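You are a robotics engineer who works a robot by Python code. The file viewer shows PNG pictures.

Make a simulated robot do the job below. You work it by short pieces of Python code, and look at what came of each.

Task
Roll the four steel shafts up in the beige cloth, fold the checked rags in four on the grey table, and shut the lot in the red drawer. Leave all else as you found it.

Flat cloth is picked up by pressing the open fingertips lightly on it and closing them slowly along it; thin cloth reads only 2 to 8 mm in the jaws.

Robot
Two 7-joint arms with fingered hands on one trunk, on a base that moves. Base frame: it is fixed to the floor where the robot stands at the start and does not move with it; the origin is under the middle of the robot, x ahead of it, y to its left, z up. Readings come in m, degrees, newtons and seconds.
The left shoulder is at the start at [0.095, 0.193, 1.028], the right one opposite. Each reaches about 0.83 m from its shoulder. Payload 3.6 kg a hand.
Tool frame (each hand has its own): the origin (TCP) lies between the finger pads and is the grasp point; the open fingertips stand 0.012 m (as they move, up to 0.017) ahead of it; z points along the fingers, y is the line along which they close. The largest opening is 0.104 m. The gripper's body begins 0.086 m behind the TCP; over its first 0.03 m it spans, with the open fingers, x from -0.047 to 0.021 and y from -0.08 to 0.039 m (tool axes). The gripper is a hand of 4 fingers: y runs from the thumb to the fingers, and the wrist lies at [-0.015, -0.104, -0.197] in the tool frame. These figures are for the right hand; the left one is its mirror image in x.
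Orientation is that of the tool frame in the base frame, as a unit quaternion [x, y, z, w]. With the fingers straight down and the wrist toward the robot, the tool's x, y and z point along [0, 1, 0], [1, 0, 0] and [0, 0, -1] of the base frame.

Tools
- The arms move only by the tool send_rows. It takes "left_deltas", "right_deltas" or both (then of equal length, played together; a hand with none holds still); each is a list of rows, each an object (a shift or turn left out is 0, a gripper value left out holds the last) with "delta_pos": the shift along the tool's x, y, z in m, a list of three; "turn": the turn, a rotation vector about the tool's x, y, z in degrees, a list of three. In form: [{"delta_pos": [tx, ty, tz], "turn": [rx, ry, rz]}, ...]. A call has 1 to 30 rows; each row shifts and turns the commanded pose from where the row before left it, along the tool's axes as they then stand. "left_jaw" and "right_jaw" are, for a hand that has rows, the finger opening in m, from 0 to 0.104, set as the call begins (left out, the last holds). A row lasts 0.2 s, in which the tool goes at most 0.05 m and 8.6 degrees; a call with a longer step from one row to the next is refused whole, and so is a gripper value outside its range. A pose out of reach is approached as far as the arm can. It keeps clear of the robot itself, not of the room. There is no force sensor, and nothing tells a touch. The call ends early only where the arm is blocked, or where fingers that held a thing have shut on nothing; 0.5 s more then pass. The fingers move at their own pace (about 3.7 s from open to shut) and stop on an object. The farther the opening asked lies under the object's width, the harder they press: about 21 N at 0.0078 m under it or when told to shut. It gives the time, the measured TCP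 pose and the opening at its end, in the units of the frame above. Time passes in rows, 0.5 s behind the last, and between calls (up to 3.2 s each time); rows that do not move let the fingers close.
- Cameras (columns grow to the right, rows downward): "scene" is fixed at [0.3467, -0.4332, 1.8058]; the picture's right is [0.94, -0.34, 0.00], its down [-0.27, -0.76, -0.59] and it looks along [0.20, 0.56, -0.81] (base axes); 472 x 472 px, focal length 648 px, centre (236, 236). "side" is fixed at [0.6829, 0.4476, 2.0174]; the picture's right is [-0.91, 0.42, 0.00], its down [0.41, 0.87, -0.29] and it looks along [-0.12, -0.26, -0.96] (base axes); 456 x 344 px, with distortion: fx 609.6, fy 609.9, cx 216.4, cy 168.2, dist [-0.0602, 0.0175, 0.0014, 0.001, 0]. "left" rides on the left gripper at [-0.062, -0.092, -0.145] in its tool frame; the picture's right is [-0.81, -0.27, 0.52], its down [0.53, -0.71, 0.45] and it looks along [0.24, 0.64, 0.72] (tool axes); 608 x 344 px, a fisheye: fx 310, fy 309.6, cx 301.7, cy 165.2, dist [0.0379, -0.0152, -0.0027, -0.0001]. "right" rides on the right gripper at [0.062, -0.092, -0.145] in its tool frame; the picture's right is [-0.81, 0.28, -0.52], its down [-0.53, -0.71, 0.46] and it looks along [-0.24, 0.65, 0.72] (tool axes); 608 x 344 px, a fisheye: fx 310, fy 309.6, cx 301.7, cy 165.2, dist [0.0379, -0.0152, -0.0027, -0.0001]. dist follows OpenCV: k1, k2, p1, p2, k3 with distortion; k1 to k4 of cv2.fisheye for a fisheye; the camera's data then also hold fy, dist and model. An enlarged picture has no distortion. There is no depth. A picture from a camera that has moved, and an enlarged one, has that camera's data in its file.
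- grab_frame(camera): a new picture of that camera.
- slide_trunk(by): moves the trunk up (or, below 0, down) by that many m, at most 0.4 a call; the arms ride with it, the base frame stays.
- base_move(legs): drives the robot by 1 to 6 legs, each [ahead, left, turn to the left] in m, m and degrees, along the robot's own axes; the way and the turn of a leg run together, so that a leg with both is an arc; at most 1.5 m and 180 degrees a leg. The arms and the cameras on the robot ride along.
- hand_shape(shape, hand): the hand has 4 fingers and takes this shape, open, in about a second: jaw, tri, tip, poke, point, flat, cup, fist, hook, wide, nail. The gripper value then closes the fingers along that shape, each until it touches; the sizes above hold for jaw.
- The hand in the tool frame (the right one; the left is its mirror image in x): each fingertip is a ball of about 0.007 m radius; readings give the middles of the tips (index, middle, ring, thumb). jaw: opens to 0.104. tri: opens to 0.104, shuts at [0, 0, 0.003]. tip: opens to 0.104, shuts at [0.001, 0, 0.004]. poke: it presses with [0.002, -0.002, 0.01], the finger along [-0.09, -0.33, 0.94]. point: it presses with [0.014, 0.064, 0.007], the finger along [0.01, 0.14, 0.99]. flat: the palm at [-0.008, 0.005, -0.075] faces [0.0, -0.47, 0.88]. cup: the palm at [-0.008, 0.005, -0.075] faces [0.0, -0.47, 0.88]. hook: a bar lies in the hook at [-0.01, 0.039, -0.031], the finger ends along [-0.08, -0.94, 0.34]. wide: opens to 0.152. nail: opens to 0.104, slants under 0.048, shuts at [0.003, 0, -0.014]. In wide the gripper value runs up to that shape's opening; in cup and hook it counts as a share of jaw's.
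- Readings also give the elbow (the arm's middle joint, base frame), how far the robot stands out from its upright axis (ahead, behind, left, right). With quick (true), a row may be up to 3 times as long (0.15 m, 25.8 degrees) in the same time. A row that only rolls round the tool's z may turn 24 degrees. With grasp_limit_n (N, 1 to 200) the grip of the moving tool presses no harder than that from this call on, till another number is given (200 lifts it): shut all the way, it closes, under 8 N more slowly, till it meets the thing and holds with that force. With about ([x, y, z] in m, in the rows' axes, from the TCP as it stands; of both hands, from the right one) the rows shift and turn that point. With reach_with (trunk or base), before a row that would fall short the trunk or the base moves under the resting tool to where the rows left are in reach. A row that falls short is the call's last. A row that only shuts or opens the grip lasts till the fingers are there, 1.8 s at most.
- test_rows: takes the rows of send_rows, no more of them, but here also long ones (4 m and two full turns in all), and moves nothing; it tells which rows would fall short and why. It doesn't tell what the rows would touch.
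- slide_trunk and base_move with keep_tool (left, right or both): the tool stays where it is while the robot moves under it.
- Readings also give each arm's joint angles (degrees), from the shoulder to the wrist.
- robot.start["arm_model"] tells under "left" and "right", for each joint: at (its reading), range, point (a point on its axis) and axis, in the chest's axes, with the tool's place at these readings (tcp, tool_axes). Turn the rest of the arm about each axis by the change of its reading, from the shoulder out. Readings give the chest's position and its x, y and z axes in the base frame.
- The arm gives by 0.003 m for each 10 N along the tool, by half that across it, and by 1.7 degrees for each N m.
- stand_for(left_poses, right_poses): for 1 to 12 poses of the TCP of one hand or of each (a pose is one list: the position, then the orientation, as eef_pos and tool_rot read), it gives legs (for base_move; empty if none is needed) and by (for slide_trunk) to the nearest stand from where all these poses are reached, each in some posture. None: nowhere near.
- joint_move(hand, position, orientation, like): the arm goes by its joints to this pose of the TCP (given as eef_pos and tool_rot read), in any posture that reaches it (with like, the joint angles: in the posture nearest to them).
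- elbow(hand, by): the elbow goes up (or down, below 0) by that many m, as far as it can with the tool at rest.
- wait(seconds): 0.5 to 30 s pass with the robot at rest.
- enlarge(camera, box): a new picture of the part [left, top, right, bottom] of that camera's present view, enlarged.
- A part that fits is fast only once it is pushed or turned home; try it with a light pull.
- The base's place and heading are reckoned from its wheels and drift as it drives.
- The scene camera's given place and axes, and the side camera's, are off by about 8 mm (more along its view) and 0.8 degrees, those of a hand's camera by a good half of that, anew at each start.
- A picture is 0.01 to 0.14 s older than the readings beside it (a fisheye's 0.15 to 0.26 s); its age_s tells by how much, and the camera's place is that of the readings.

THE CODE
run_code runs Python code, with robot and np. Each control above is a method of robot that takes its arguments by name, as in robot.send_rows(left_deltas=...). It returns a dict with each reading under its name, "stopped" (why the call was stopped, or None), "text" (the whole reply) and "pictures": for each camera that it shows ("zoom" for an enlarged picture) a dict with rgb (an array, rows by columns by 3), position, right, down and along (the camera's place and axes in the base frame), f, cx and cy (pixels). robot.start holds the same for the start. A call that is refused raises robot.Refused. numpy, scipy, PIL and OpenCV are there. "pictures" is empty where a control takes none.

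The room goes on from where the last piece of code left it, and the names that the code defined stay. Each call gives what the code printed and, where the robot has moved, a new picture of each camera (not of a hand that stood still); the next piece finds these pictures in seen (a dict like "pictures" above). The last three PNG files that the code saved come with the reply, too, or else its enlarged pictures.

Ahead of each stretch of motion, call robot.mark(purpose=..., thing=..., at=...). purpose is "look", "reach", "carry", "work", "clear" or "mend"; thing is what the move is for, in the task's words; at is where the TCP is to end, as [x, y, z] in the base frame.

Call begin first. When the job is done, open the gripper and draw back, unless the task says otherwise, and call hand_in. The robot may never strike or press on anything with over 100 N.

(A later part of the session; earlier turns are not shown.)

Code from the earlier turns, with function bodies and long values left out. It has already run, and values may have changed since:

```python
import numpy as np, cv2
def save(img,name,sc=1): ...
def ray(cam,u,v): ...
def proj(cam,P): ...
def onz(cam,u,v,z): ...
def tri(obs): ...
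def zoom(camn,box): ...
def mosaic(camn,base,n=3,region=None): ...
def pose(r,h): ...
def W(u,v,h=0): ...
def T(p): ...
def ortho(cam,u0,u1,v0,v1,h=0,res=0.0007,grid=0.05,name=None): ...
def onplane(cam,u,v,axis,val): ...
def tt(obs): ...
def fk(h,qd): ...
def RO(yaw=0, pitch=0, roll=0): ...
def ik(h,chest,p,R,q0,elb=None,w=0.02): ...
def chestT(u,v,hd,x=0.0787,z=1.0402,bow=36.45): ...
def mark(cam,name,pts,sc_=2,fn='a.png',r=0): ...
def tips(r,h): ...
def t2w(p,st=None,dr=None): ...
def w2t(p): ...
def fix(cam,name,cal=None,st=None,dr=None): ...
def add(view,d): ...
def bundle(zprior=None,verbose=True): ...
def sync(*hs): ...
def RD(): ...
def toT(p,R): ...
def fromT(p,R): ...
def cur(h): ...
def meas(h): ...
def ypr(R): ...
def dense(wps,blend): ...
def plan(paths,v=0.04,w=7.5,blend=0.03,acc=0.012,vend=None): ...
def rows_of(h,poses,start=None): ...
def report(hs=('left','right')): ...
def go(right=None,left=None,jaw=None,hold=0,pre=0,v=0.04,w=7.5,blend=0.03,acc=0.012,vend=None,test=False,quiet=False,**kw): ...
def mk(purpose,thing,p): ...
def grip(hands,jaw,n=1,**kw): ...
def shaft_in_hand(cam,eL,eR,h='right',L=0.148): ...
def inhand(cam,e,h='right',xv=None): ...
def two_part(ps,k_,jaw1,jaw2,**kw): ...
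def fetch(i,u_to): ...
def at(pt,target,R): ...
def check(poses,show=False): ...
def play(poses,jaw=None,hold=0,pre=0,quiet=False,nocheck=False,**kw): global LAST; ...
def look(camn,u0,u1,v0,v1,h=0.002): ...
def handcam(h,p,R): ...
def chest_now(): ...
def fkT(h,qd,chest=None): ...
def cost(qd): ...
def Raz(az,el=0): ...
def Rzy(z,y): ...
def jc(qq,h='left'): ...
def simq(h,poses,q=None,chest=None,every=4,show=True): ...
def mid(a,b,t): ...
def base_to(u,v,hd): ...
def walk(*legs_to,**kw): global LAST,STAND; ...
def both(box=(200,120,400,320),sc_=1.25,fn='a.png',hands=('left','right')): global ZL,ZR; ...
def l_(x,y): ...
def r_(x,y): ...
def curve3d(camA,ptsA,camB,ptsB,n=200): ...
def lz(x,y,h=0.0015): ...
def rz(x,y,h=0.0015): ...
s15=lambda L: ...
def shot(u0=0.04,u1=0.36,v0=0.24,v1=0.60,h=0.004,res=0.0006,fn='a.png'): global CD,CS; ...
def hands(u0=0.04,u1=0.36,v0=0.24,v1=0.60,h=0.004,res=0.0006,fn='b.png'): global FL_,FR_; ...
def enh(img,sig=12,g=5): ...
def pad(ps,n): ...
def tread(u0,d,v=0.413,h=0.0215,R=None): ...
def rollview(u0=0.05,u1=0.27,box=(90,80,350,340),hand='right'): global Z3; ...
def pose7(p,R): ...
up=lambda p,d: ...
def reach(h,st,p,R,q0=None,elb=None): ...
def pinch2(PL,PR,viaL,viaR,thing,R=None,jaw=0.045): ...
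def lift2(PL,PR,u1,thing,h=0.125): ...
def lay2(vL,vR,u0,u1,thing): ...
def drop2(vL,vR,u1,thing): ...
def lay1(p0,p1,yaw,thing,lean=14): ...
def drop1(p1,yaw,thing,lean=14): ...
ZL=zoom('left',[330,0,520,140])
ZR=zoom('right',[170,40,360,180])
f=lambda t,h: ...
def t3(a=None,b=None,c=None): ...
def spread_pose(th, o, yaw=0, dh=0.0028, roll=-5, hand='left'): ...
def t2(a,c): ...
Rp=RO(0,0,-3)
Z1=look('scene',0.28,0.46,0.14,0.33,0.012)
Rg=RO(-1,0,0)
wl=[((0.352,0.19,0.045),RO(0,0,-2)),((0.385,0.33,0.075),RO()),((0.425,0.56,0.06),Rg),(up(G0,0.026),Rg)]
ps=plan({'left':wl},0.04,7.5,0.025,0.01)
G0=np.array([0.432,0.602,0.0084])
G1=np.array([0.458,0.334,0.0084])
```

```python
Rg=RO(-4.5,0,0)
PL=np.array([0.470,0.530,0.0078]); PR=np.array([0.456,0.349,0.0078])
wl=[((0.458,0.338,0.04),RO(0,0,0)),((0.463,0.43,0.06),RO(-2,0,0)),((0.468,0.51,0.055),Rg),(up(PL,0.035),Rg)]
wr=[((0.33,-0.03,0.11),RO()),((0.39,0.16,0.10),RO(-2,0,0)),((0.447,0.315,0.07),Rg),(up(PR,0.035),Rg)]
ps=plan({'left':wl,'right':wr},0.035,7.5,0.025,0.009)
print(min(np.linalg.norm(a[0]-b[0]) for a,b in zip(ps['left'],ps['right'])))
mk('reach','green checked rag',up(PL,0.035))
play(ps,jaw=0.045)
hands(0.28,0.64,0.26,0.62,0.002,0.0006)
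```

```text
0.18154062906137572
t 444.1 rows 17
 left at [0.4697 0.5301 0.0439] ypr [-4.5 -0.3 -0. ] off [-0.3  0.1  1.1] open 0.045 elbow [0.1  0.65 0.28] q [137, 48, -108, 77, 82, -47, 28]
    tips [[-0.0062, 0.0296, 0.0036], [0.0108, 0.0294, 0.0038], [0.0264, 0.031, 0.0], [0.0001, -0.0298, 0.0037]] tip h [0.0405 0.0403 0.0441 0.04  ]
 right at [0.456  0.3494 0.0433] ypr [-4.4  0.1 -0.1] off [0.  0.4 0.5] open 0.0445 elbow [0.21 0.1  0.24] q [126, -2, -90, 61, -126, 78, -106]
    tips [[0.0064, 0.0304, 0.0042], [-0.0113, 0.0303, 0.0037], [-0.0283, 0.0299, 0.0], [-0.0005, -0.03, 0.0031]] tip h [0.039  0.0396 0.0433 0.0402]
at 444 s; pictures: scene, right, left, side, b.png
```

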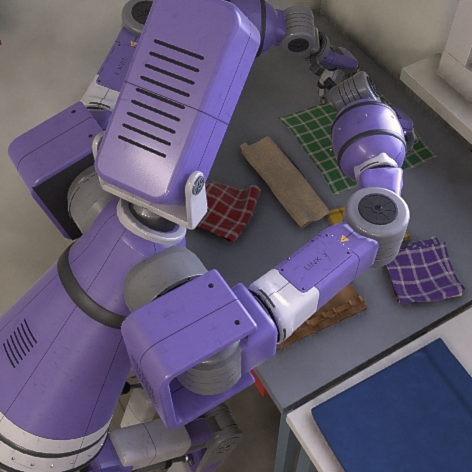

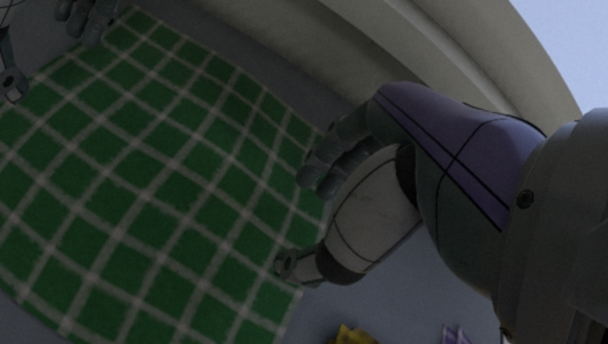

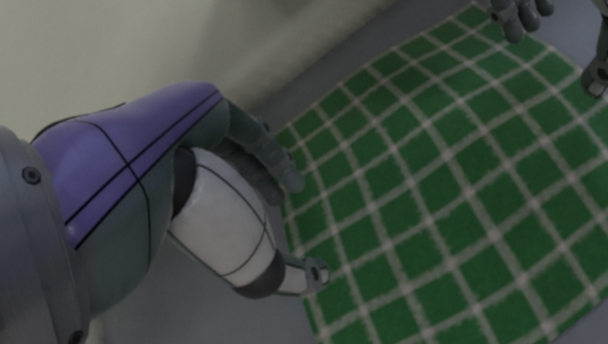

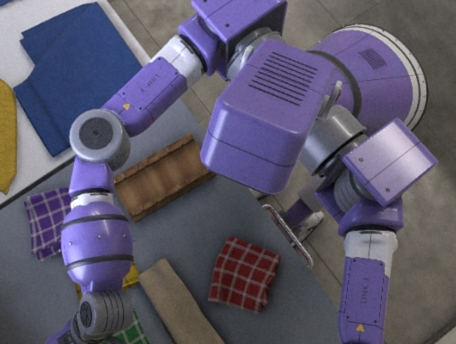

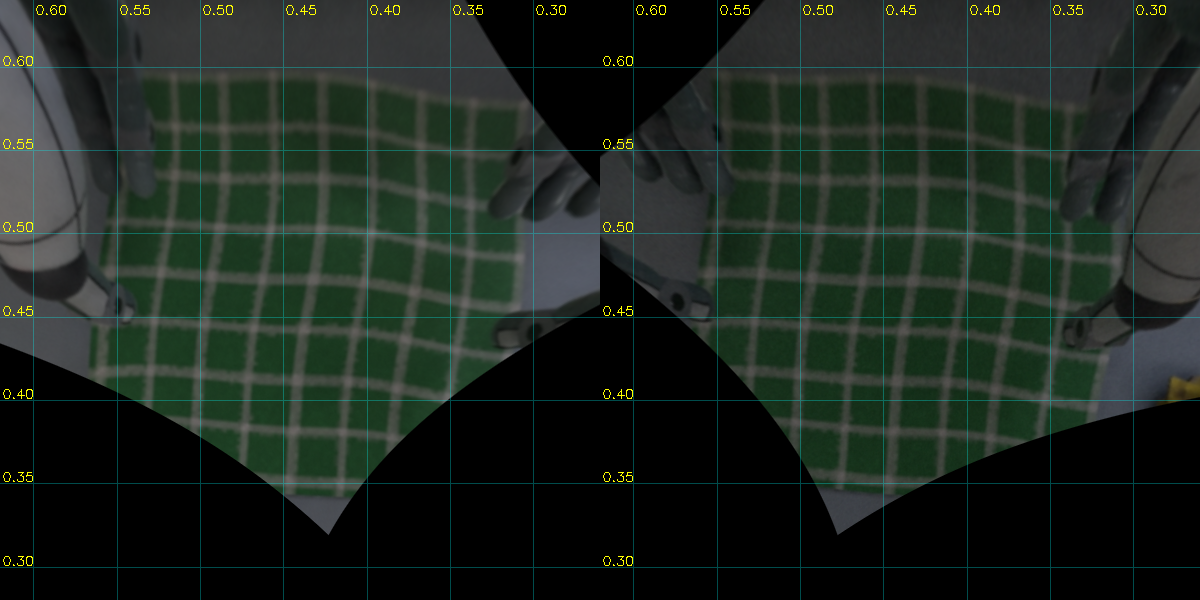

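```python
PL=np.array([0.476,0.528,0.0078]); PR=np.array([0.459,0.3465,0.0078]); Rg=RO(-5,0,0)
mk('reach','green checked rag',PL)
go(left=[(up(PL,0.022),Rg),(PL,Rg)],right=[(up(PR,0.022),Rg),(PR,Rg)],v=0.02,acc=0.006,vend=0.0025,blend=0.01)
grip(['right','left'],0.0,n=2,grasp_limit_n=20)
both()
```

```text
t 445.9 rows 7
 right at [0.4594 0.3463 0.0114] ypr [-4.9 -0.2 -0. ] off [ 0.4 -0.2  3.6] open 0.0445 elbow [0.21 0.1  0.23] q [123, -2, -92, 60, -128, 75, -105]
    tips [[0.006, 0.0287, 0.0036], [-0.0113, 0.0303, 0.0037], [-0.0283, 0.0299, 0.0], [-0.0005, -0.03, 0.0031]] tip h [0.0079 0.0078 0.0115 0.0082]
 left at [0.4756 0.5279 0.012 ] ypr [-5.  -0.4  0.1] off [-0.4 -0.1  4.2] open 0.0452 elbow [0.11 0.64 0.27] q [134, 46, -110, 74, 82, -43, 28]
    tips [[-0.0062, 0.0296, 0.0036], [0.0108, 0.0294, 0.0038], [0.0264, 0.031, 0.0], [-0.0004, -0.0307, 0.0031]] tip h [0.0086 0.0084 0.0123 0.0087]
t 448.9 rows 2
 right at [0.4589 0.3469 0.0123] ypr [-4.9 -0.2  0.1] off [-0.1  0.4  4.5] open 0.0 elbow [0.21 0.1  0.23] q [123, -2, -92, 60, -128, 75, -105]
    tips [[0.006, 0.0017, 0.0038], [-0.0106, 0.0018, 0.0035], [-0.0281, 0.0006, 0.002], [-0.0009, -0.011, 0.0031]] tip h [0.0085 0.0088 0.0103 0.0092]
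 left at [0.4758 0.5275 0.0131] ypr [-5.  -0.5 -0. ] off [-0.2 -0.5  5.3] open 0.0 elbow [0.11 0.64 0.27] q [134, 46, -110, 74, 82, -43, 28]
    tips [[-0.0077, 0.0042, 0.0052], [0.0101, 0.0029, 0.0052], [0.0275, -0.0003, 0.0004], [-0.001, -0.0094, 0.0041]] tip h [0.0079 0.0079 0.0127 0.0089]
at 449 s; pictures: scene, right, left, side, a.png
```

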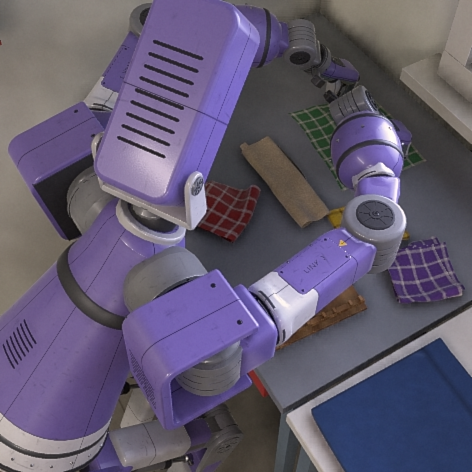

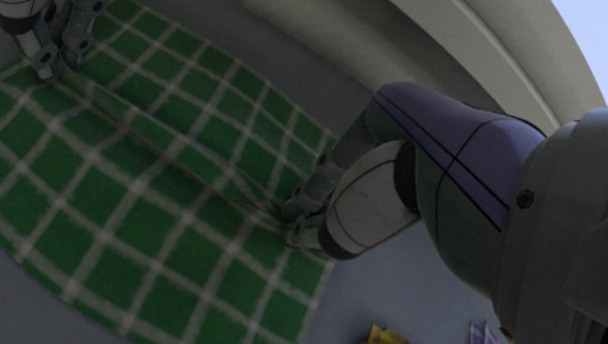

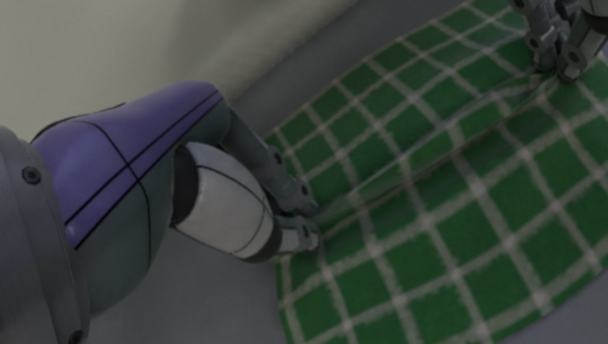

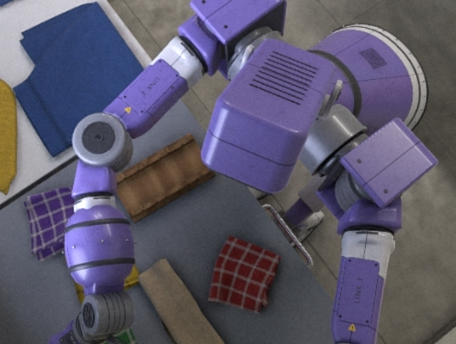

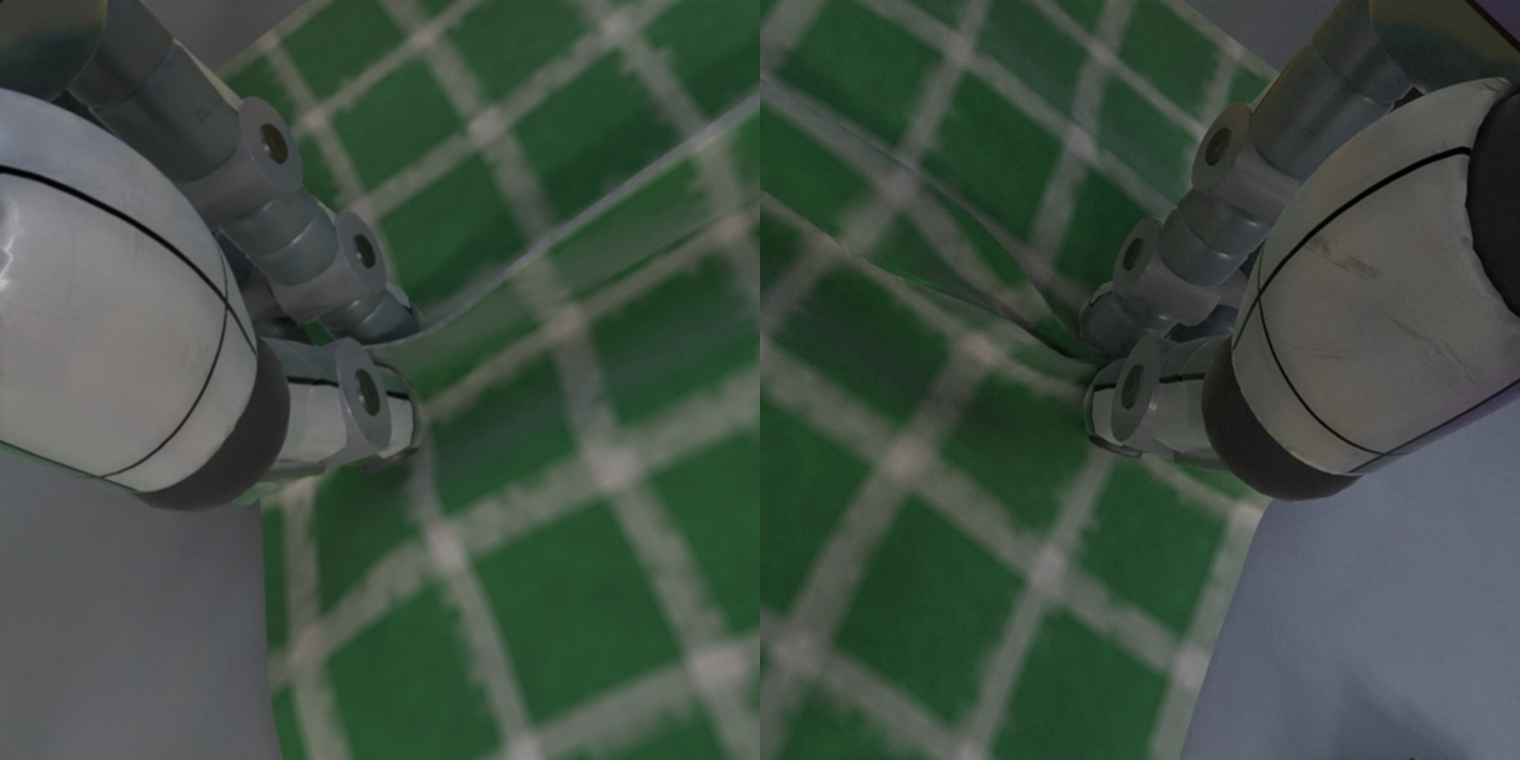

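```python
vL,vR=0.523,0.339
mk('work','green checked rag',(0.502,vL,0.125))
go(left=[(up(PL,0.05),Rg),((0.483,0.526,0.113),RO(-3,0,0)),((0.502,vL,0.125),RO())],right=[(up(PR,0.05),Rg),((0.473,0.343,0.113),RO(-3,0,0)),((0.502,vR,0.125),RO())],v=0.024,acc=0.007,blend=0.03)
both(box=(60,20,400,344))
```

```text
t 451.2 rows 9
 right at [0.5013 0.3398 0.1258] ypr [-0.3  0.2  0. ] off [-0.7  0.8  0.8] open 0.0 elbow [0.2  0.12 0.29] q [133, -7, -85, 41, -118, 75, -127]
    tips [[0.006, 0.0017, 0.0038], [-0.0089, 0.0022, 0.0044], [-0.0281, 0.0006, 0.002], [-0.0009, -0.011, 0.0031]] tip h [0.122  0.1214 0.1238 0.1227]
 left at [0.501  0.5228 0.126 ] ypr [-0.2  0.1 -0.1] off [-1.  -0.2  1. ] open 0.0 elbow [0.13 0.62 0.31] q [143, 40, -106, 65, 89, -57, 25]
    tips [[-0.0077, 0.0042, 0.0052], [0.0099, 0.0022, 0.0044], [0.0275, -0.0003, 0.0004], [-0.0011, -0.0079, 0.0044]] tip h [0.1208 0.1216 0.1256 0.1216]
at 452 s; pictures: scene, right, left, side, a.png
```

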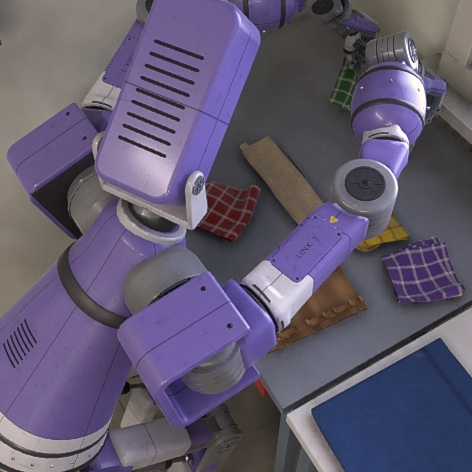

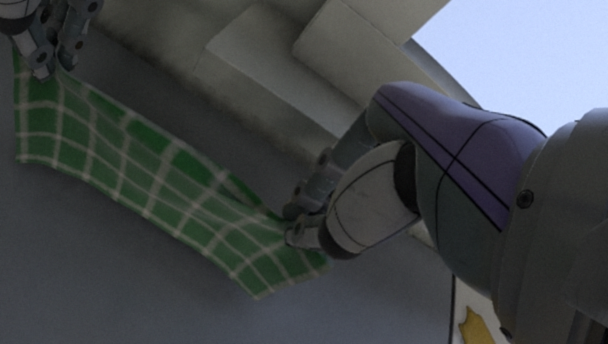

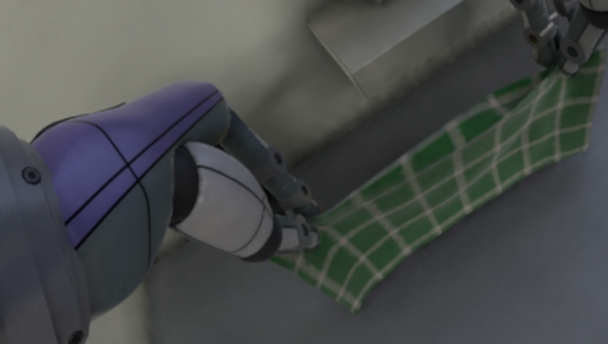

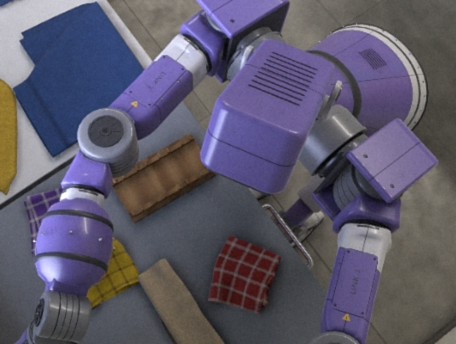

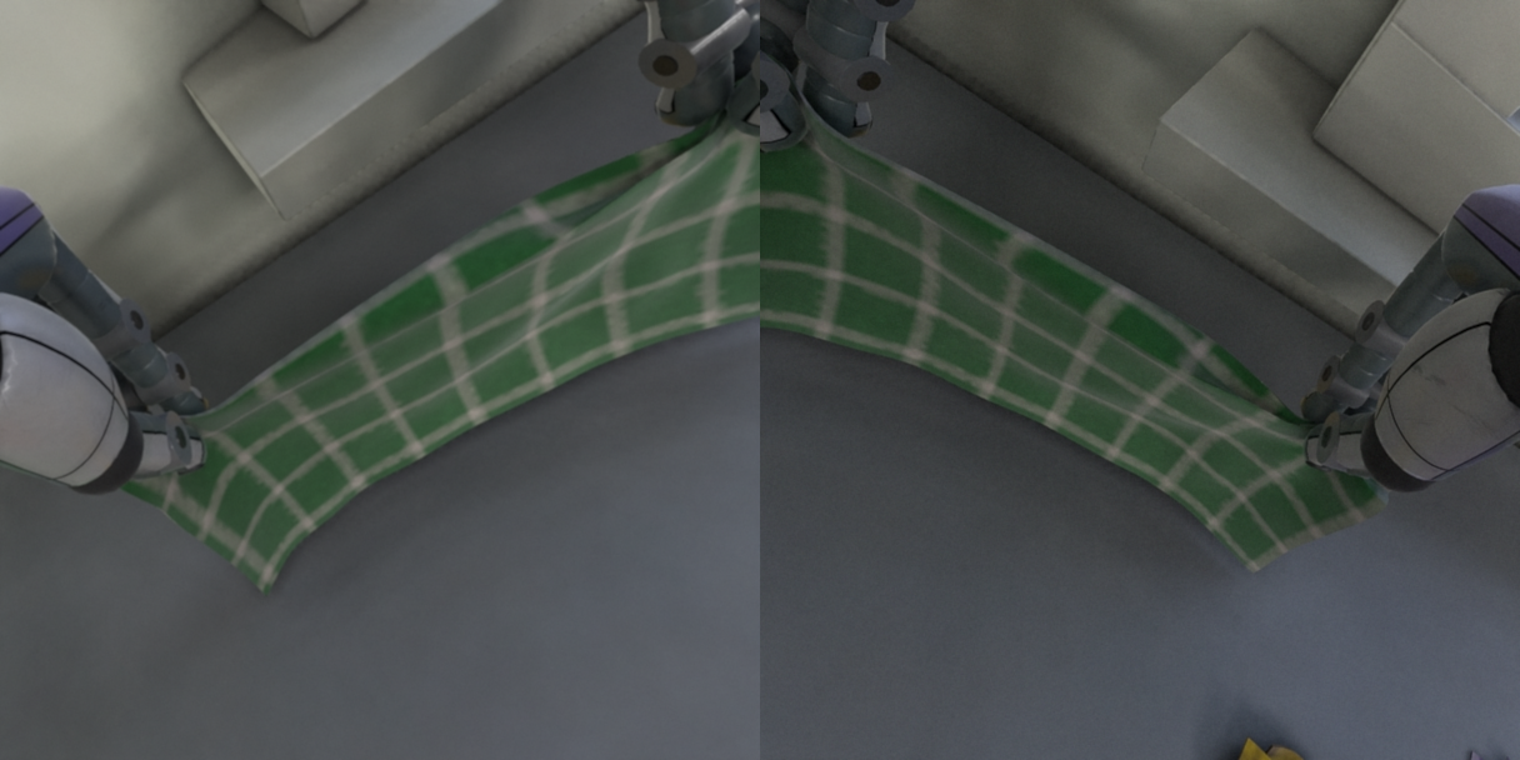

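```python
lay2(vL,vR,0.502,0.337,'green checked rag')
hands(0.26,0.52,0.26,0.60,0.004,0.0006)
both(box=(60,20,400,344))
```

```text
t 455.8 rows 14
 right at [0.337  0.3396 0.019 ] ypr [0.2 0.2 0. ] off [0.  0.6 0. ] open 0.0 elbow [0.21 0.04 0.24] q [125, 9, -94, 97, -129, 88, -87]
    tips [[0.006, 0.0017, 0.0038], [-0.0089, 0.0022, 0.0044], [-0.0281, 0.0006, 0.002], [-0.0009, -0.011, 0.0031]] tip h [0.0152 0.0146 0.017  0.0159]
 left at [0.3362 0.5223 0.0196] ypr [-0.  -0.2 -0. ] off [-0.8 -0.7  0.6] open 0.0 elbow [0.01 0.71 0.28] q [142, 67, -115, 115, 60, -54, 56]
    tips [[-0.0077, 0.0042, 0.0052], [0.0099, 0.0022, 0.0044], [0.0275, -0.0003, 0.0004], [-0.0011, -0.0079, 0.0044]] tip h [0.0144 0.0152 0.0192 0.0152]
at 456 s; pictures: scene, right, left, side, b.png, a.png
```

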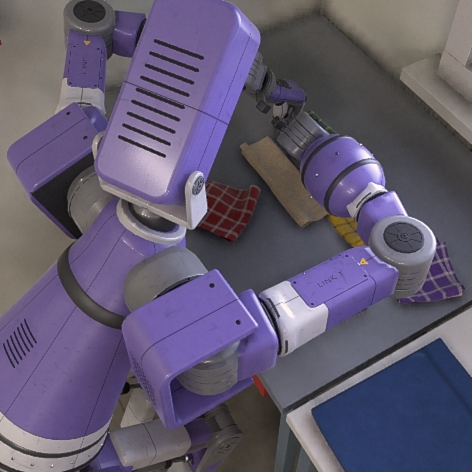

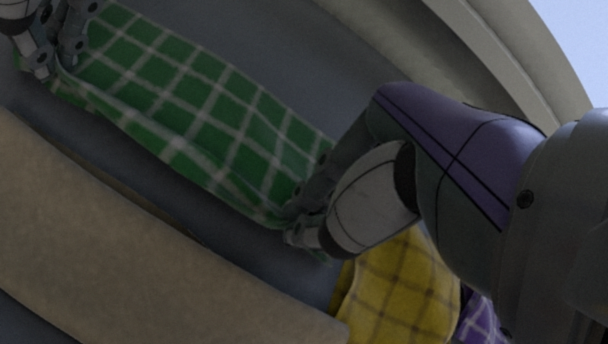

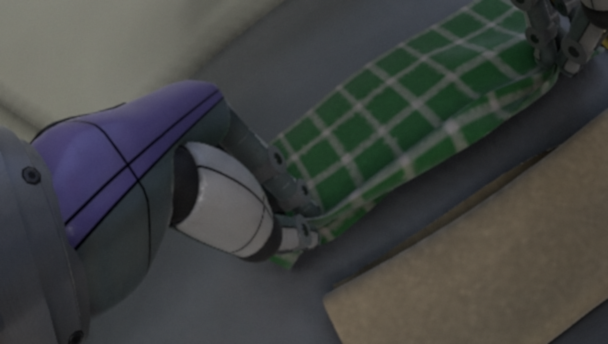

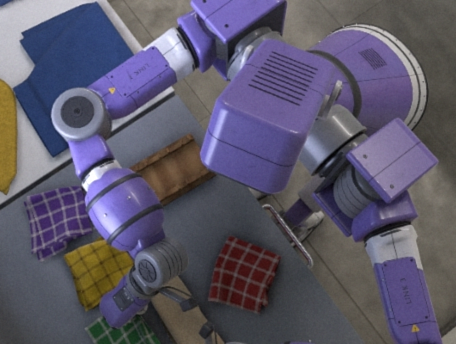

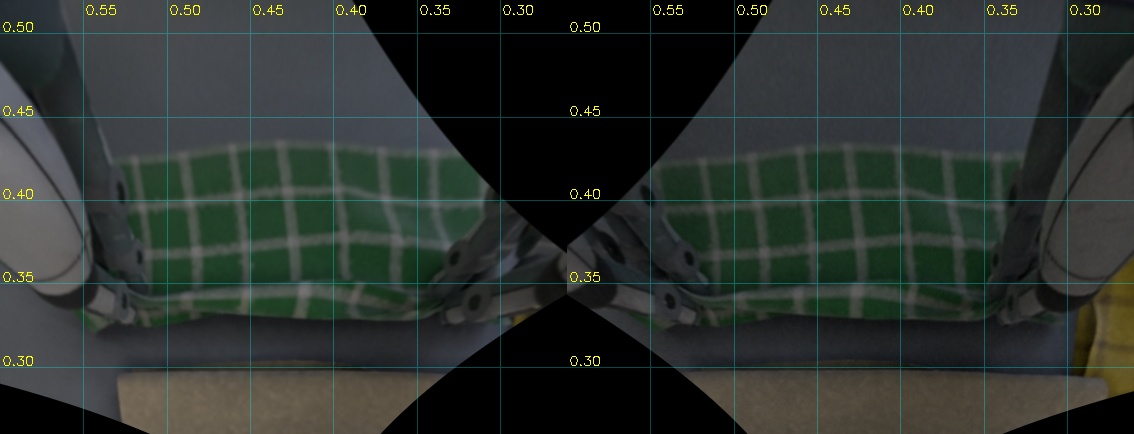

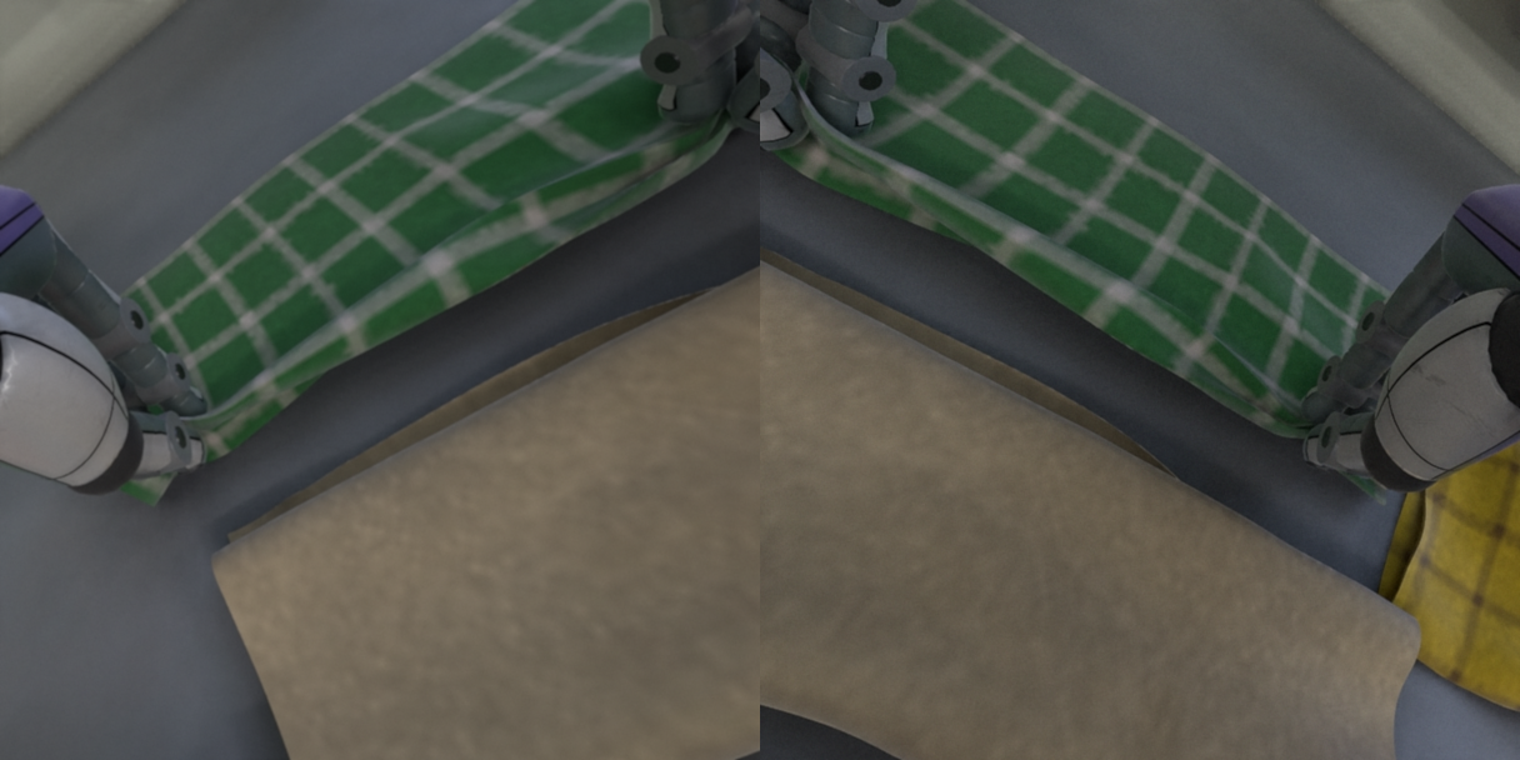

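```python
cl=fix(ZL,'left'); cr=fix(ZR,'right'); w_=ZL['rgb'].shape[1]
prs={'a':((465,100),(1252,240)),'b':((540,118),(1232,285)),'c':((390,140),(1195,197)),'d':((440,175),(1168,242)),'e':((325,185),(1126,158)),'f':((372,222),(1092,203)),'g':((545,65),(1292,330)),'h':((525,52),(1305,282))}
for k,(a,b) in prs.items():
    p,e=tt([(cl,a[0]/1.25,a[1]/1.25),(cr,b[0]/1.25-w_,b[1]/1.25)]); print(k,np.round(p,4),np.round(e,4))
Z1=zoom('left',[400,0,560,110]); Z2=zoom('right',[200,80,340,200])
save(enh(Z1['rgb'],25,2.5),'a.png',1.3); save(enh(Z2['rgb'],25,2.5),'b.png',1.3)
Z3=look('side',0.33,0.47,0.26,0.42); save(enh(Z3['rgb'],25,2),'c.png',1.5)
```

```text
a [0.3513 0.399  0.0559] [0.0004 0.0004]
b [0.3276 0.3974 0.062 ] [0.0003 0.0003]
c [0.3519 0.4189 0.0576] [0.0003 0.0003]
d [0.3335 0.4171 0.0563] [0.0003 0.0003]
e [0.3491 0.4389 0.059 ] [0.0012 0.0012]
f [0.3295 0.4365 0.059 ] [0.0011 0.0011]
g [0.3509 0.3733 0.0411] [0.0061 0.0061]
h [0.3581 0.3774 0.049 ] [0.0011 0.0011]
at 456 s; pictures: a.png, b.png, c.png
```

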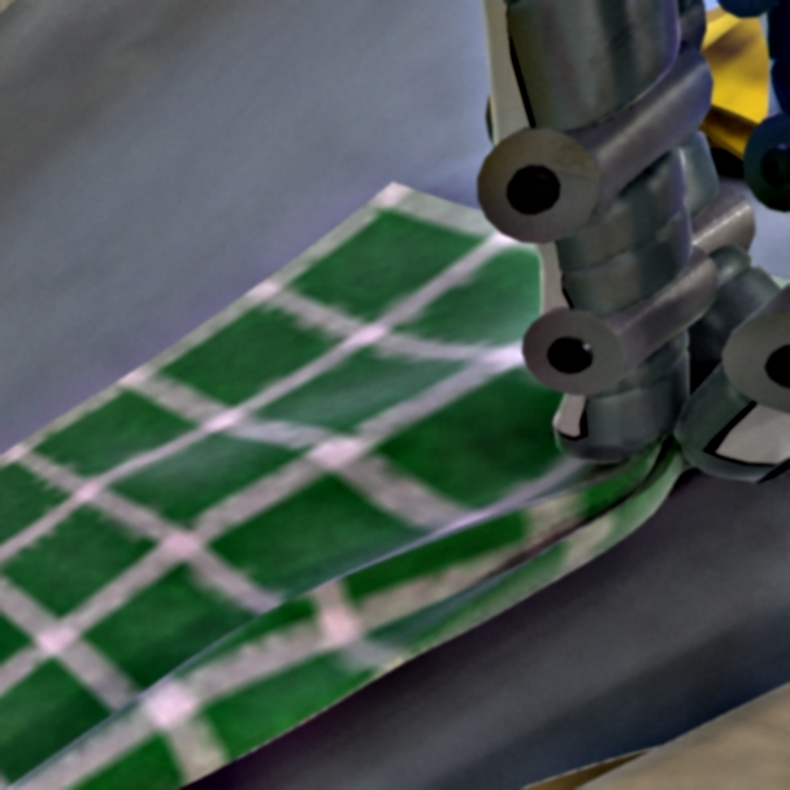

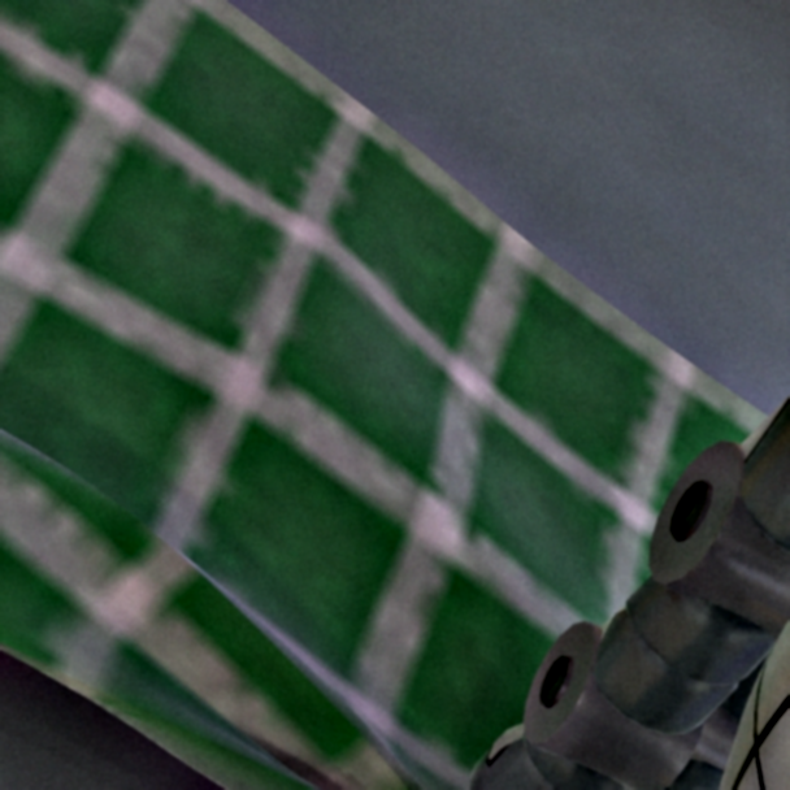

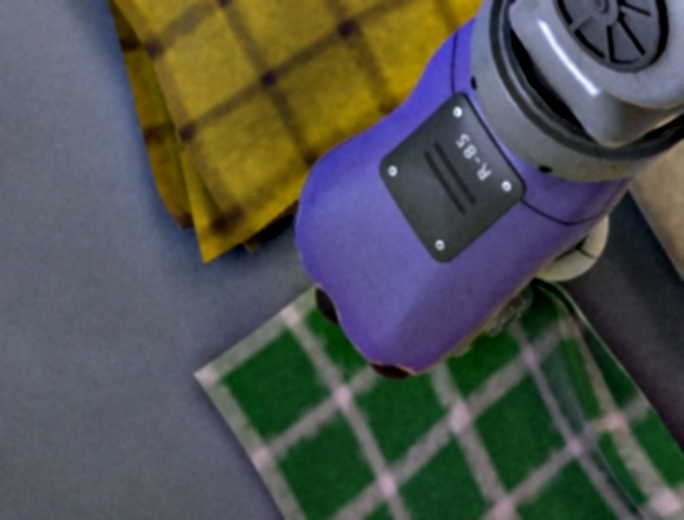

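```python
cl=fix(Z1,'left'); cr=fix(Z2,'right')
for a,b in [((372,333),(640,512)),((218,420),(470,382)),((88,492),(305,232)),((333,453),(435,525)),((180,547),(243,383)),((52,638),(15,258)),((265,290),(680,370)),((133,378),(515,243))]:
    p,e=tt([(cl,a[0]/1.3,a[1]/1.3),(cr,b[0]/1.3,b[1]/1.3)]); print(np.round(p,4),np.round(e,4))
```

```text
[0.3939 0.3414 0.0075] [0.0002 0.0002]
[0.4    0.3699 0.0045] [0.001 0.001]
[0.4023 0.3991 0.0073] [0.0004 0.0004]
[0.3697 0.3673 0.011 ] [0.0006 0.0006]
[0.3747 0.3956 0.007 ] [0.0002 0.0002]
[0.3733 0.4253 0.0059] [0.0007 0.0007]
[0.4229 0.343  0.0075] [0.0006 0.0006]
[0.4256 0.3733 0.0067] [0.0006 0.0006]
at 456 s; pictures: none, as the robot has not moved
```

```python
mk('clear','green checked rag',(0.318,vL,0.034))
go(left=[((0.324,vL,0.026),RO(0,12,0)),((0.317,vL,0.034),RO(0,16,0))],right=[((0.324,vR,0.026),RO(0,12,0)),((0.317,vR,0.034),RO(0,16,0))],jaw=0.024,pre=3,v=0.006,w=3.5,acc=0.004,blend=0.004)
hands(0.26,0.52,0.26,0.60,0.004,0.0006)
both(box=(60,20,400,344))
```

```text
t 458.8 rows 10
 right at [0.3174 0.3395 0.0343] ypr [ 0.1 15.8  0.1] off [0.4 0.5 0.3] open 0.0252 elbow [0.21 0.04 0.24] q [125, 8, -87, 88, -113, 90, -97]
    tips [[0.006, 0.019, 0.0042], [-0.011, 0.0198, 0.0037], [-0.0264, 0.0199, 0.0001], [-0.0002, -0.0201, 0.0031]] tip h [0.0251 0.0253 0.0287 0.0368]
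 left at [0.3161 0.523  0.0346] ypr [ 0.  15.7 -0. ] off [-0.9 -0.   0.6] open 0.025 elbow [0.04 0.7  0.3 ] q [146, 62, -114, 106, 82, -65, 43]
    tips [[-0.0067, 0.0187, 0.0041], [0.0116, 0.0189, 0.0023], [0.0278, 0.0185, 0.0012], [0.0001, -0.0199, 0.0024]] tip h [0.0256 0.0273 0.0284 0.0377]
at 459 s; pictures: scene, right, left, side, b.png, a.png
```

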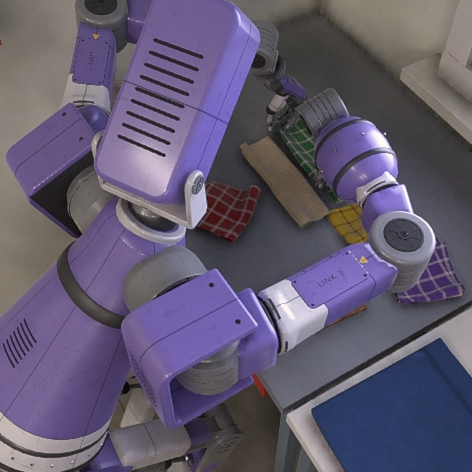

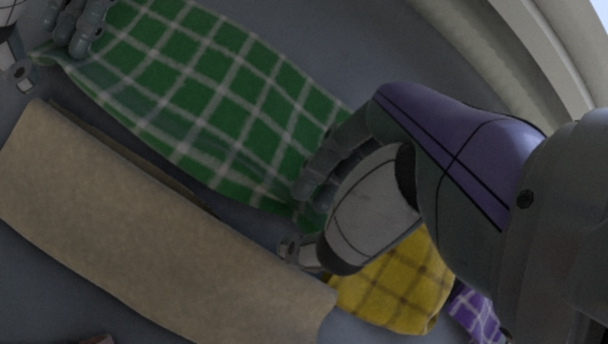

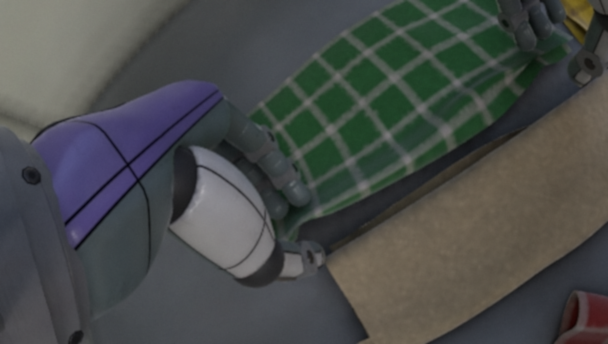

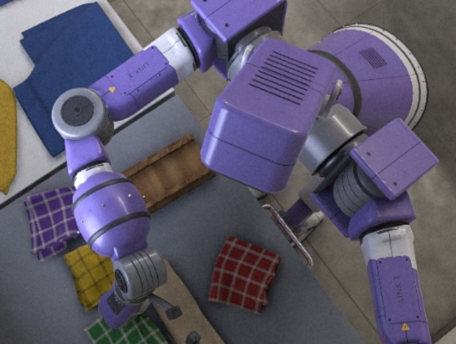

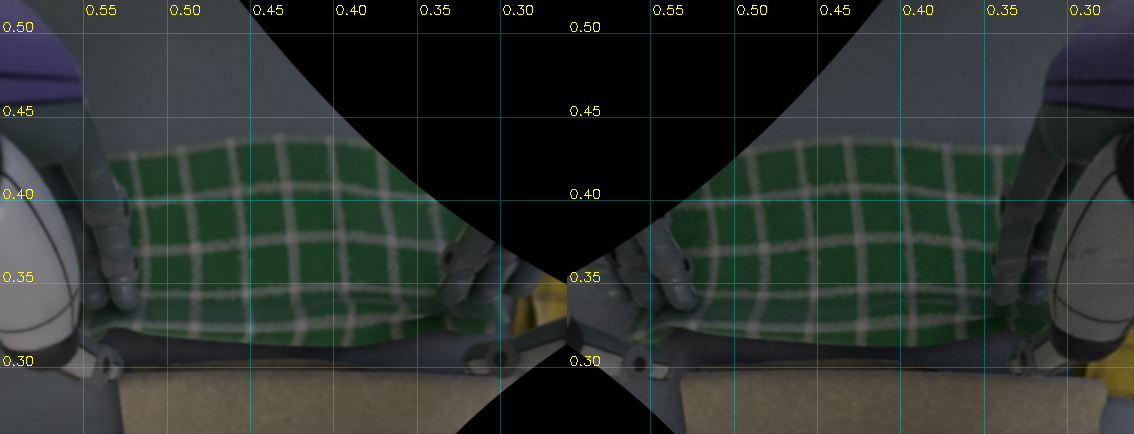

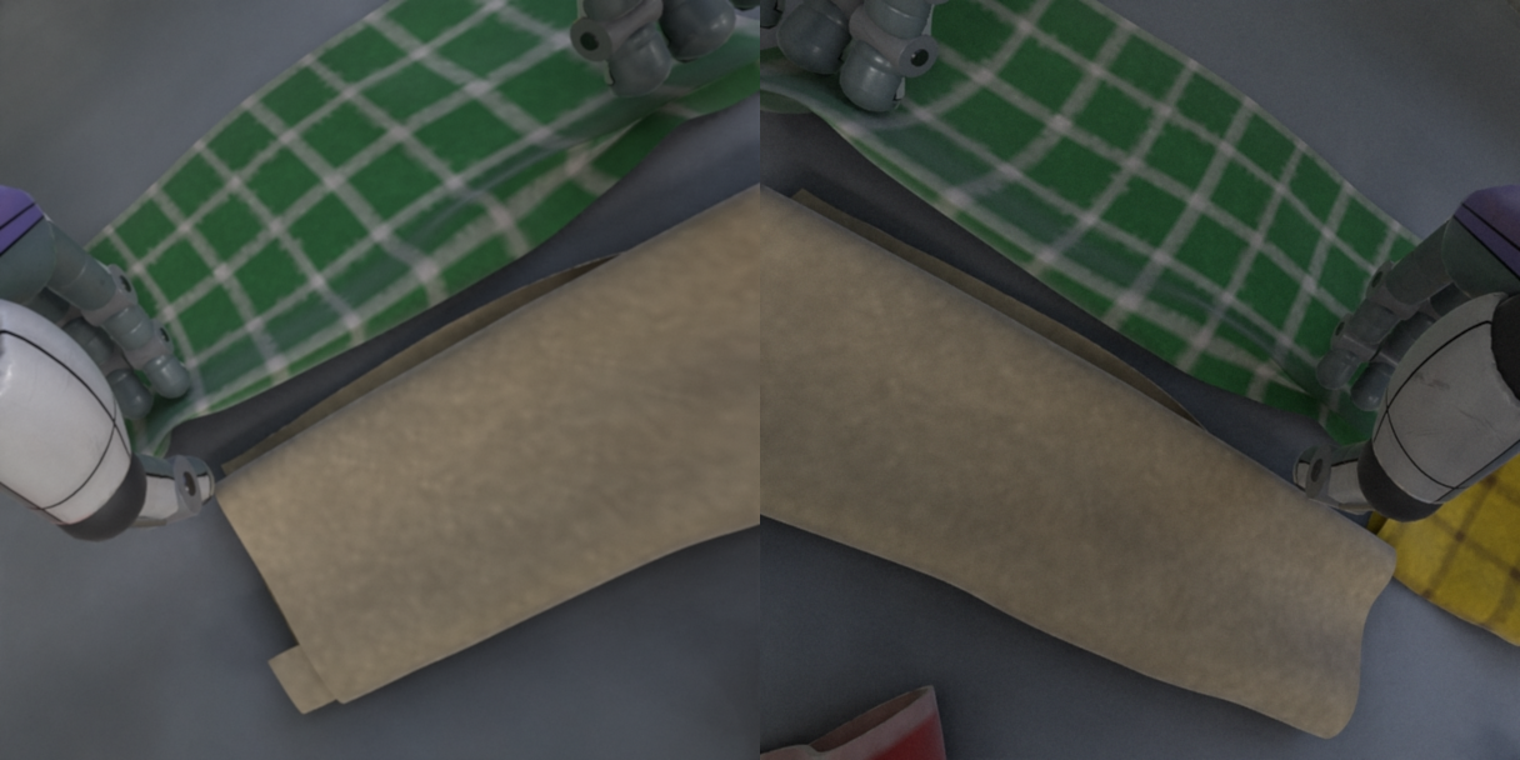

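```python
P2=np.array([0.372,0.436,0.009])
wl=[((0.333,0.518,0.062),RO(-12,10,0)),((0.365,0.467,0.075),RO(-65,2,0)),(up(P2,0.055),RO(-90,0,0))]
wr=[((0.32,0.322,0.07),RO(0,10,0)),((0.30,0.20,0.11),RO(0,4,0)),((0.27,0.08,0.11),RO())]
mk('reach','green checked rag',up(P2,0.055))
go(left=wl,right=wr,jaw={'left':0.042,'right':0.045},v=0.04,acc=0.01)
shot(0.26,0.50,0.24,0.62,0.004,0.0005)
hands(0.26,0.52,0.26,0.60,0.004,0.0006)
```

```text
t 462.6 rows 17
 right at [0.2696 0.0803 0.1104] ypr [ 0.2 -0.1 -0.2] off [-0.4  0.3  0.4] open 0.0445 elbow [ 0.09 -0.21  0.26] q [129, 61, -80, 136, -116, 90, -103]
    tips [[0.0064, 0.0291, 0.004], [-0.0105, 0.0295, 0.0041], [-0.0269, 0.0309, 0.0], [0.0005, -0.0292, 0.0031]] tip h [0.1065 0.1064 0.1106 0.1072]
 left at [0.3707 0.4357 0.0643] ypr [-89.9  -0.    0.1] off [-1.3 -0.3  0.3] open 0.0406 elbow [0.12 0.63 0.26] q [130, 44, -94, 71, 127, -75, -70]
    tips [[-0.0057, 0.028, 0.0038], [0.0102, 0.0274, 0.0039], [0.0289, 0.0279, 0.0003], [0.0004, -0.0294, 0.0029]] tip h [0.0605 0.0604 0.0641 0.0614]
at 463 s; pictures: scene, right, left, side, a.png, b.png
```

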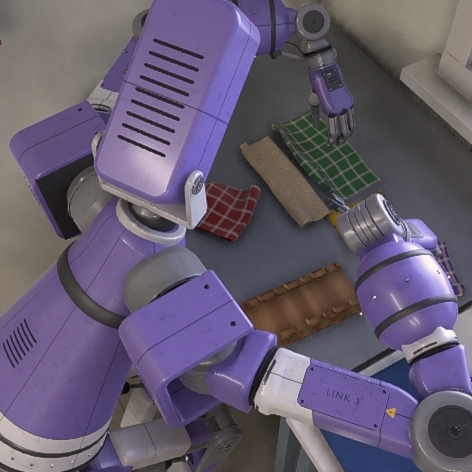

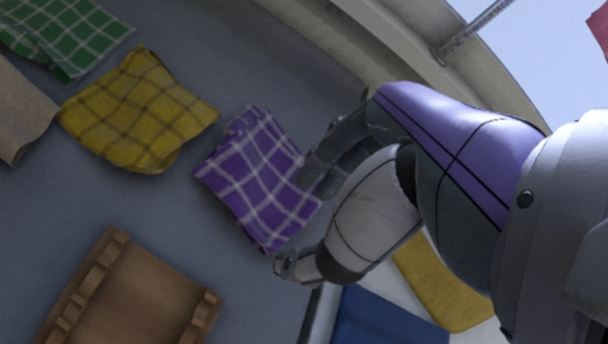

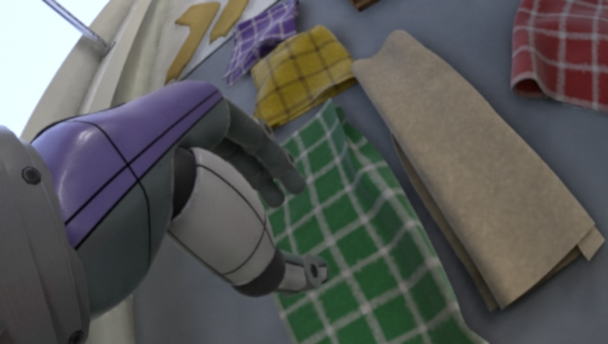

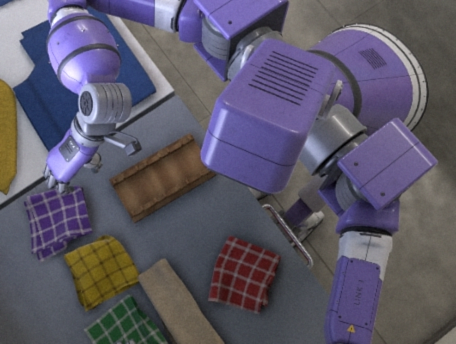

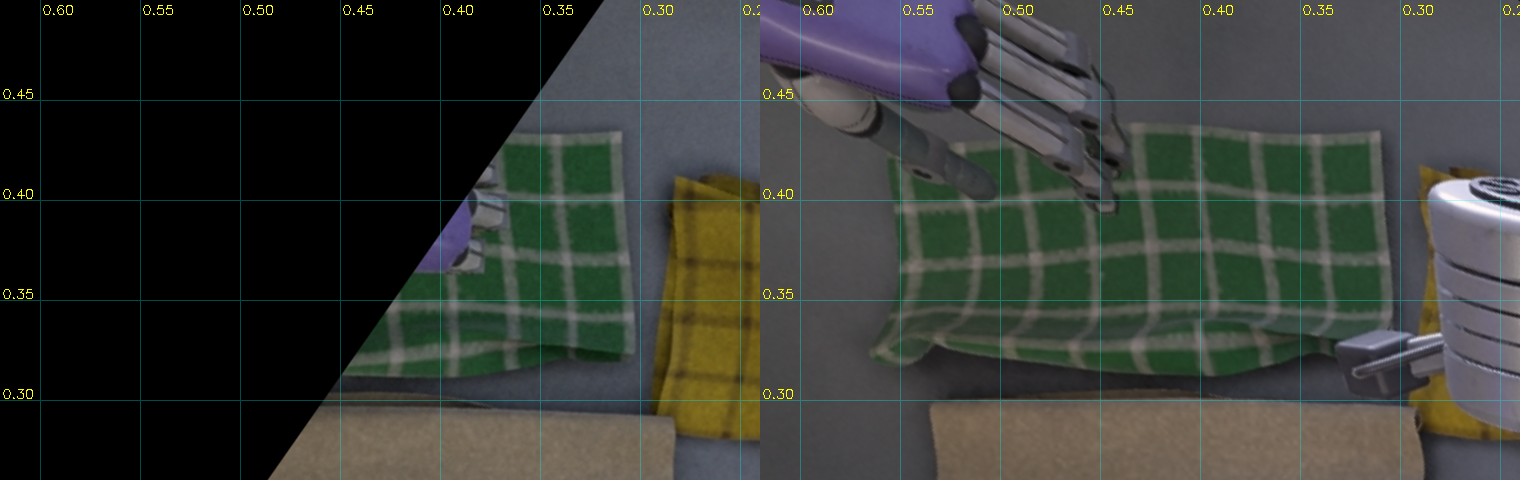

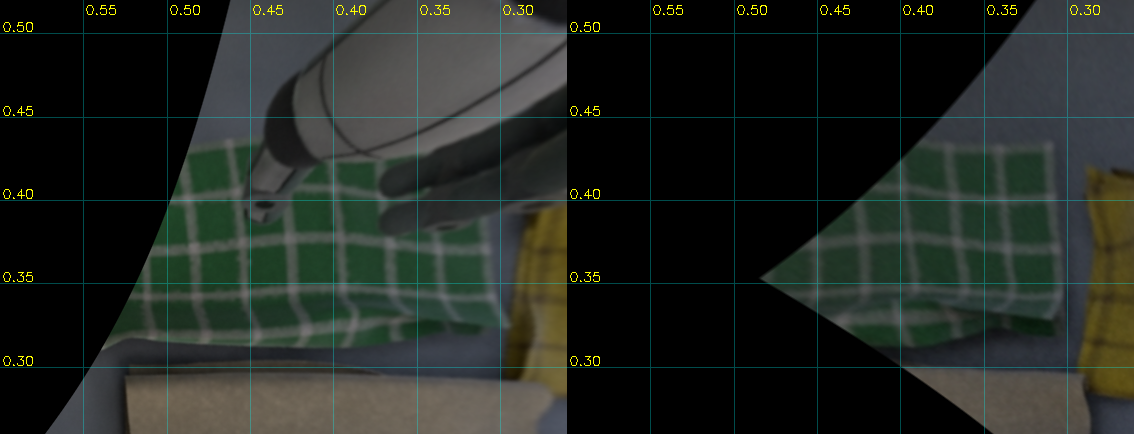

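```python
P2=np.array([0.372,0.432,0.0092]); R2=RO(-86,0,0)
mk('reach','green checked rag',P2)
LAST=robot.hand_shape(shape='tip',hand='left'); print(LAST['text'][:300]); report(['left'])
```

```text
time: 463.5
left_eef_pos: [0.832, 0.4169, 0.8455]
left_tool_rot: [0.996, 0.089, 0.001, 0.0]
left_opening: 0.0923
left_shape: tip
left_fingertips: [[-0.0007, 0.0576, 0.003], [0.0083, -0.0035, -0.0443], [0.0252, -0.0079, -0.0495], [0.0012, -0.0587, 0.0028]]
left_joint angles: [129.9, 44.1, -93.5, 71.2
 left at [0.371  0.4358 0.0645] ypr [-89.8  -0.    0.1] off [-1.  -0.2  0.5] open 0.0923 elbow [0.12 0.63 0.26] q [130, 44, -94, 71, 127, -75, -70]
    tips [[-0.0007, 0.0576, 0.003], [0.0083, -0.0035, -0.0443], [0.0252, -0.0079, -0.0495], [0.0012, -0.0587, 0.0028]] tip h [0.0615 0.1088 0.114  0.0617]
at 464 s; pictures: scene, left, side
```

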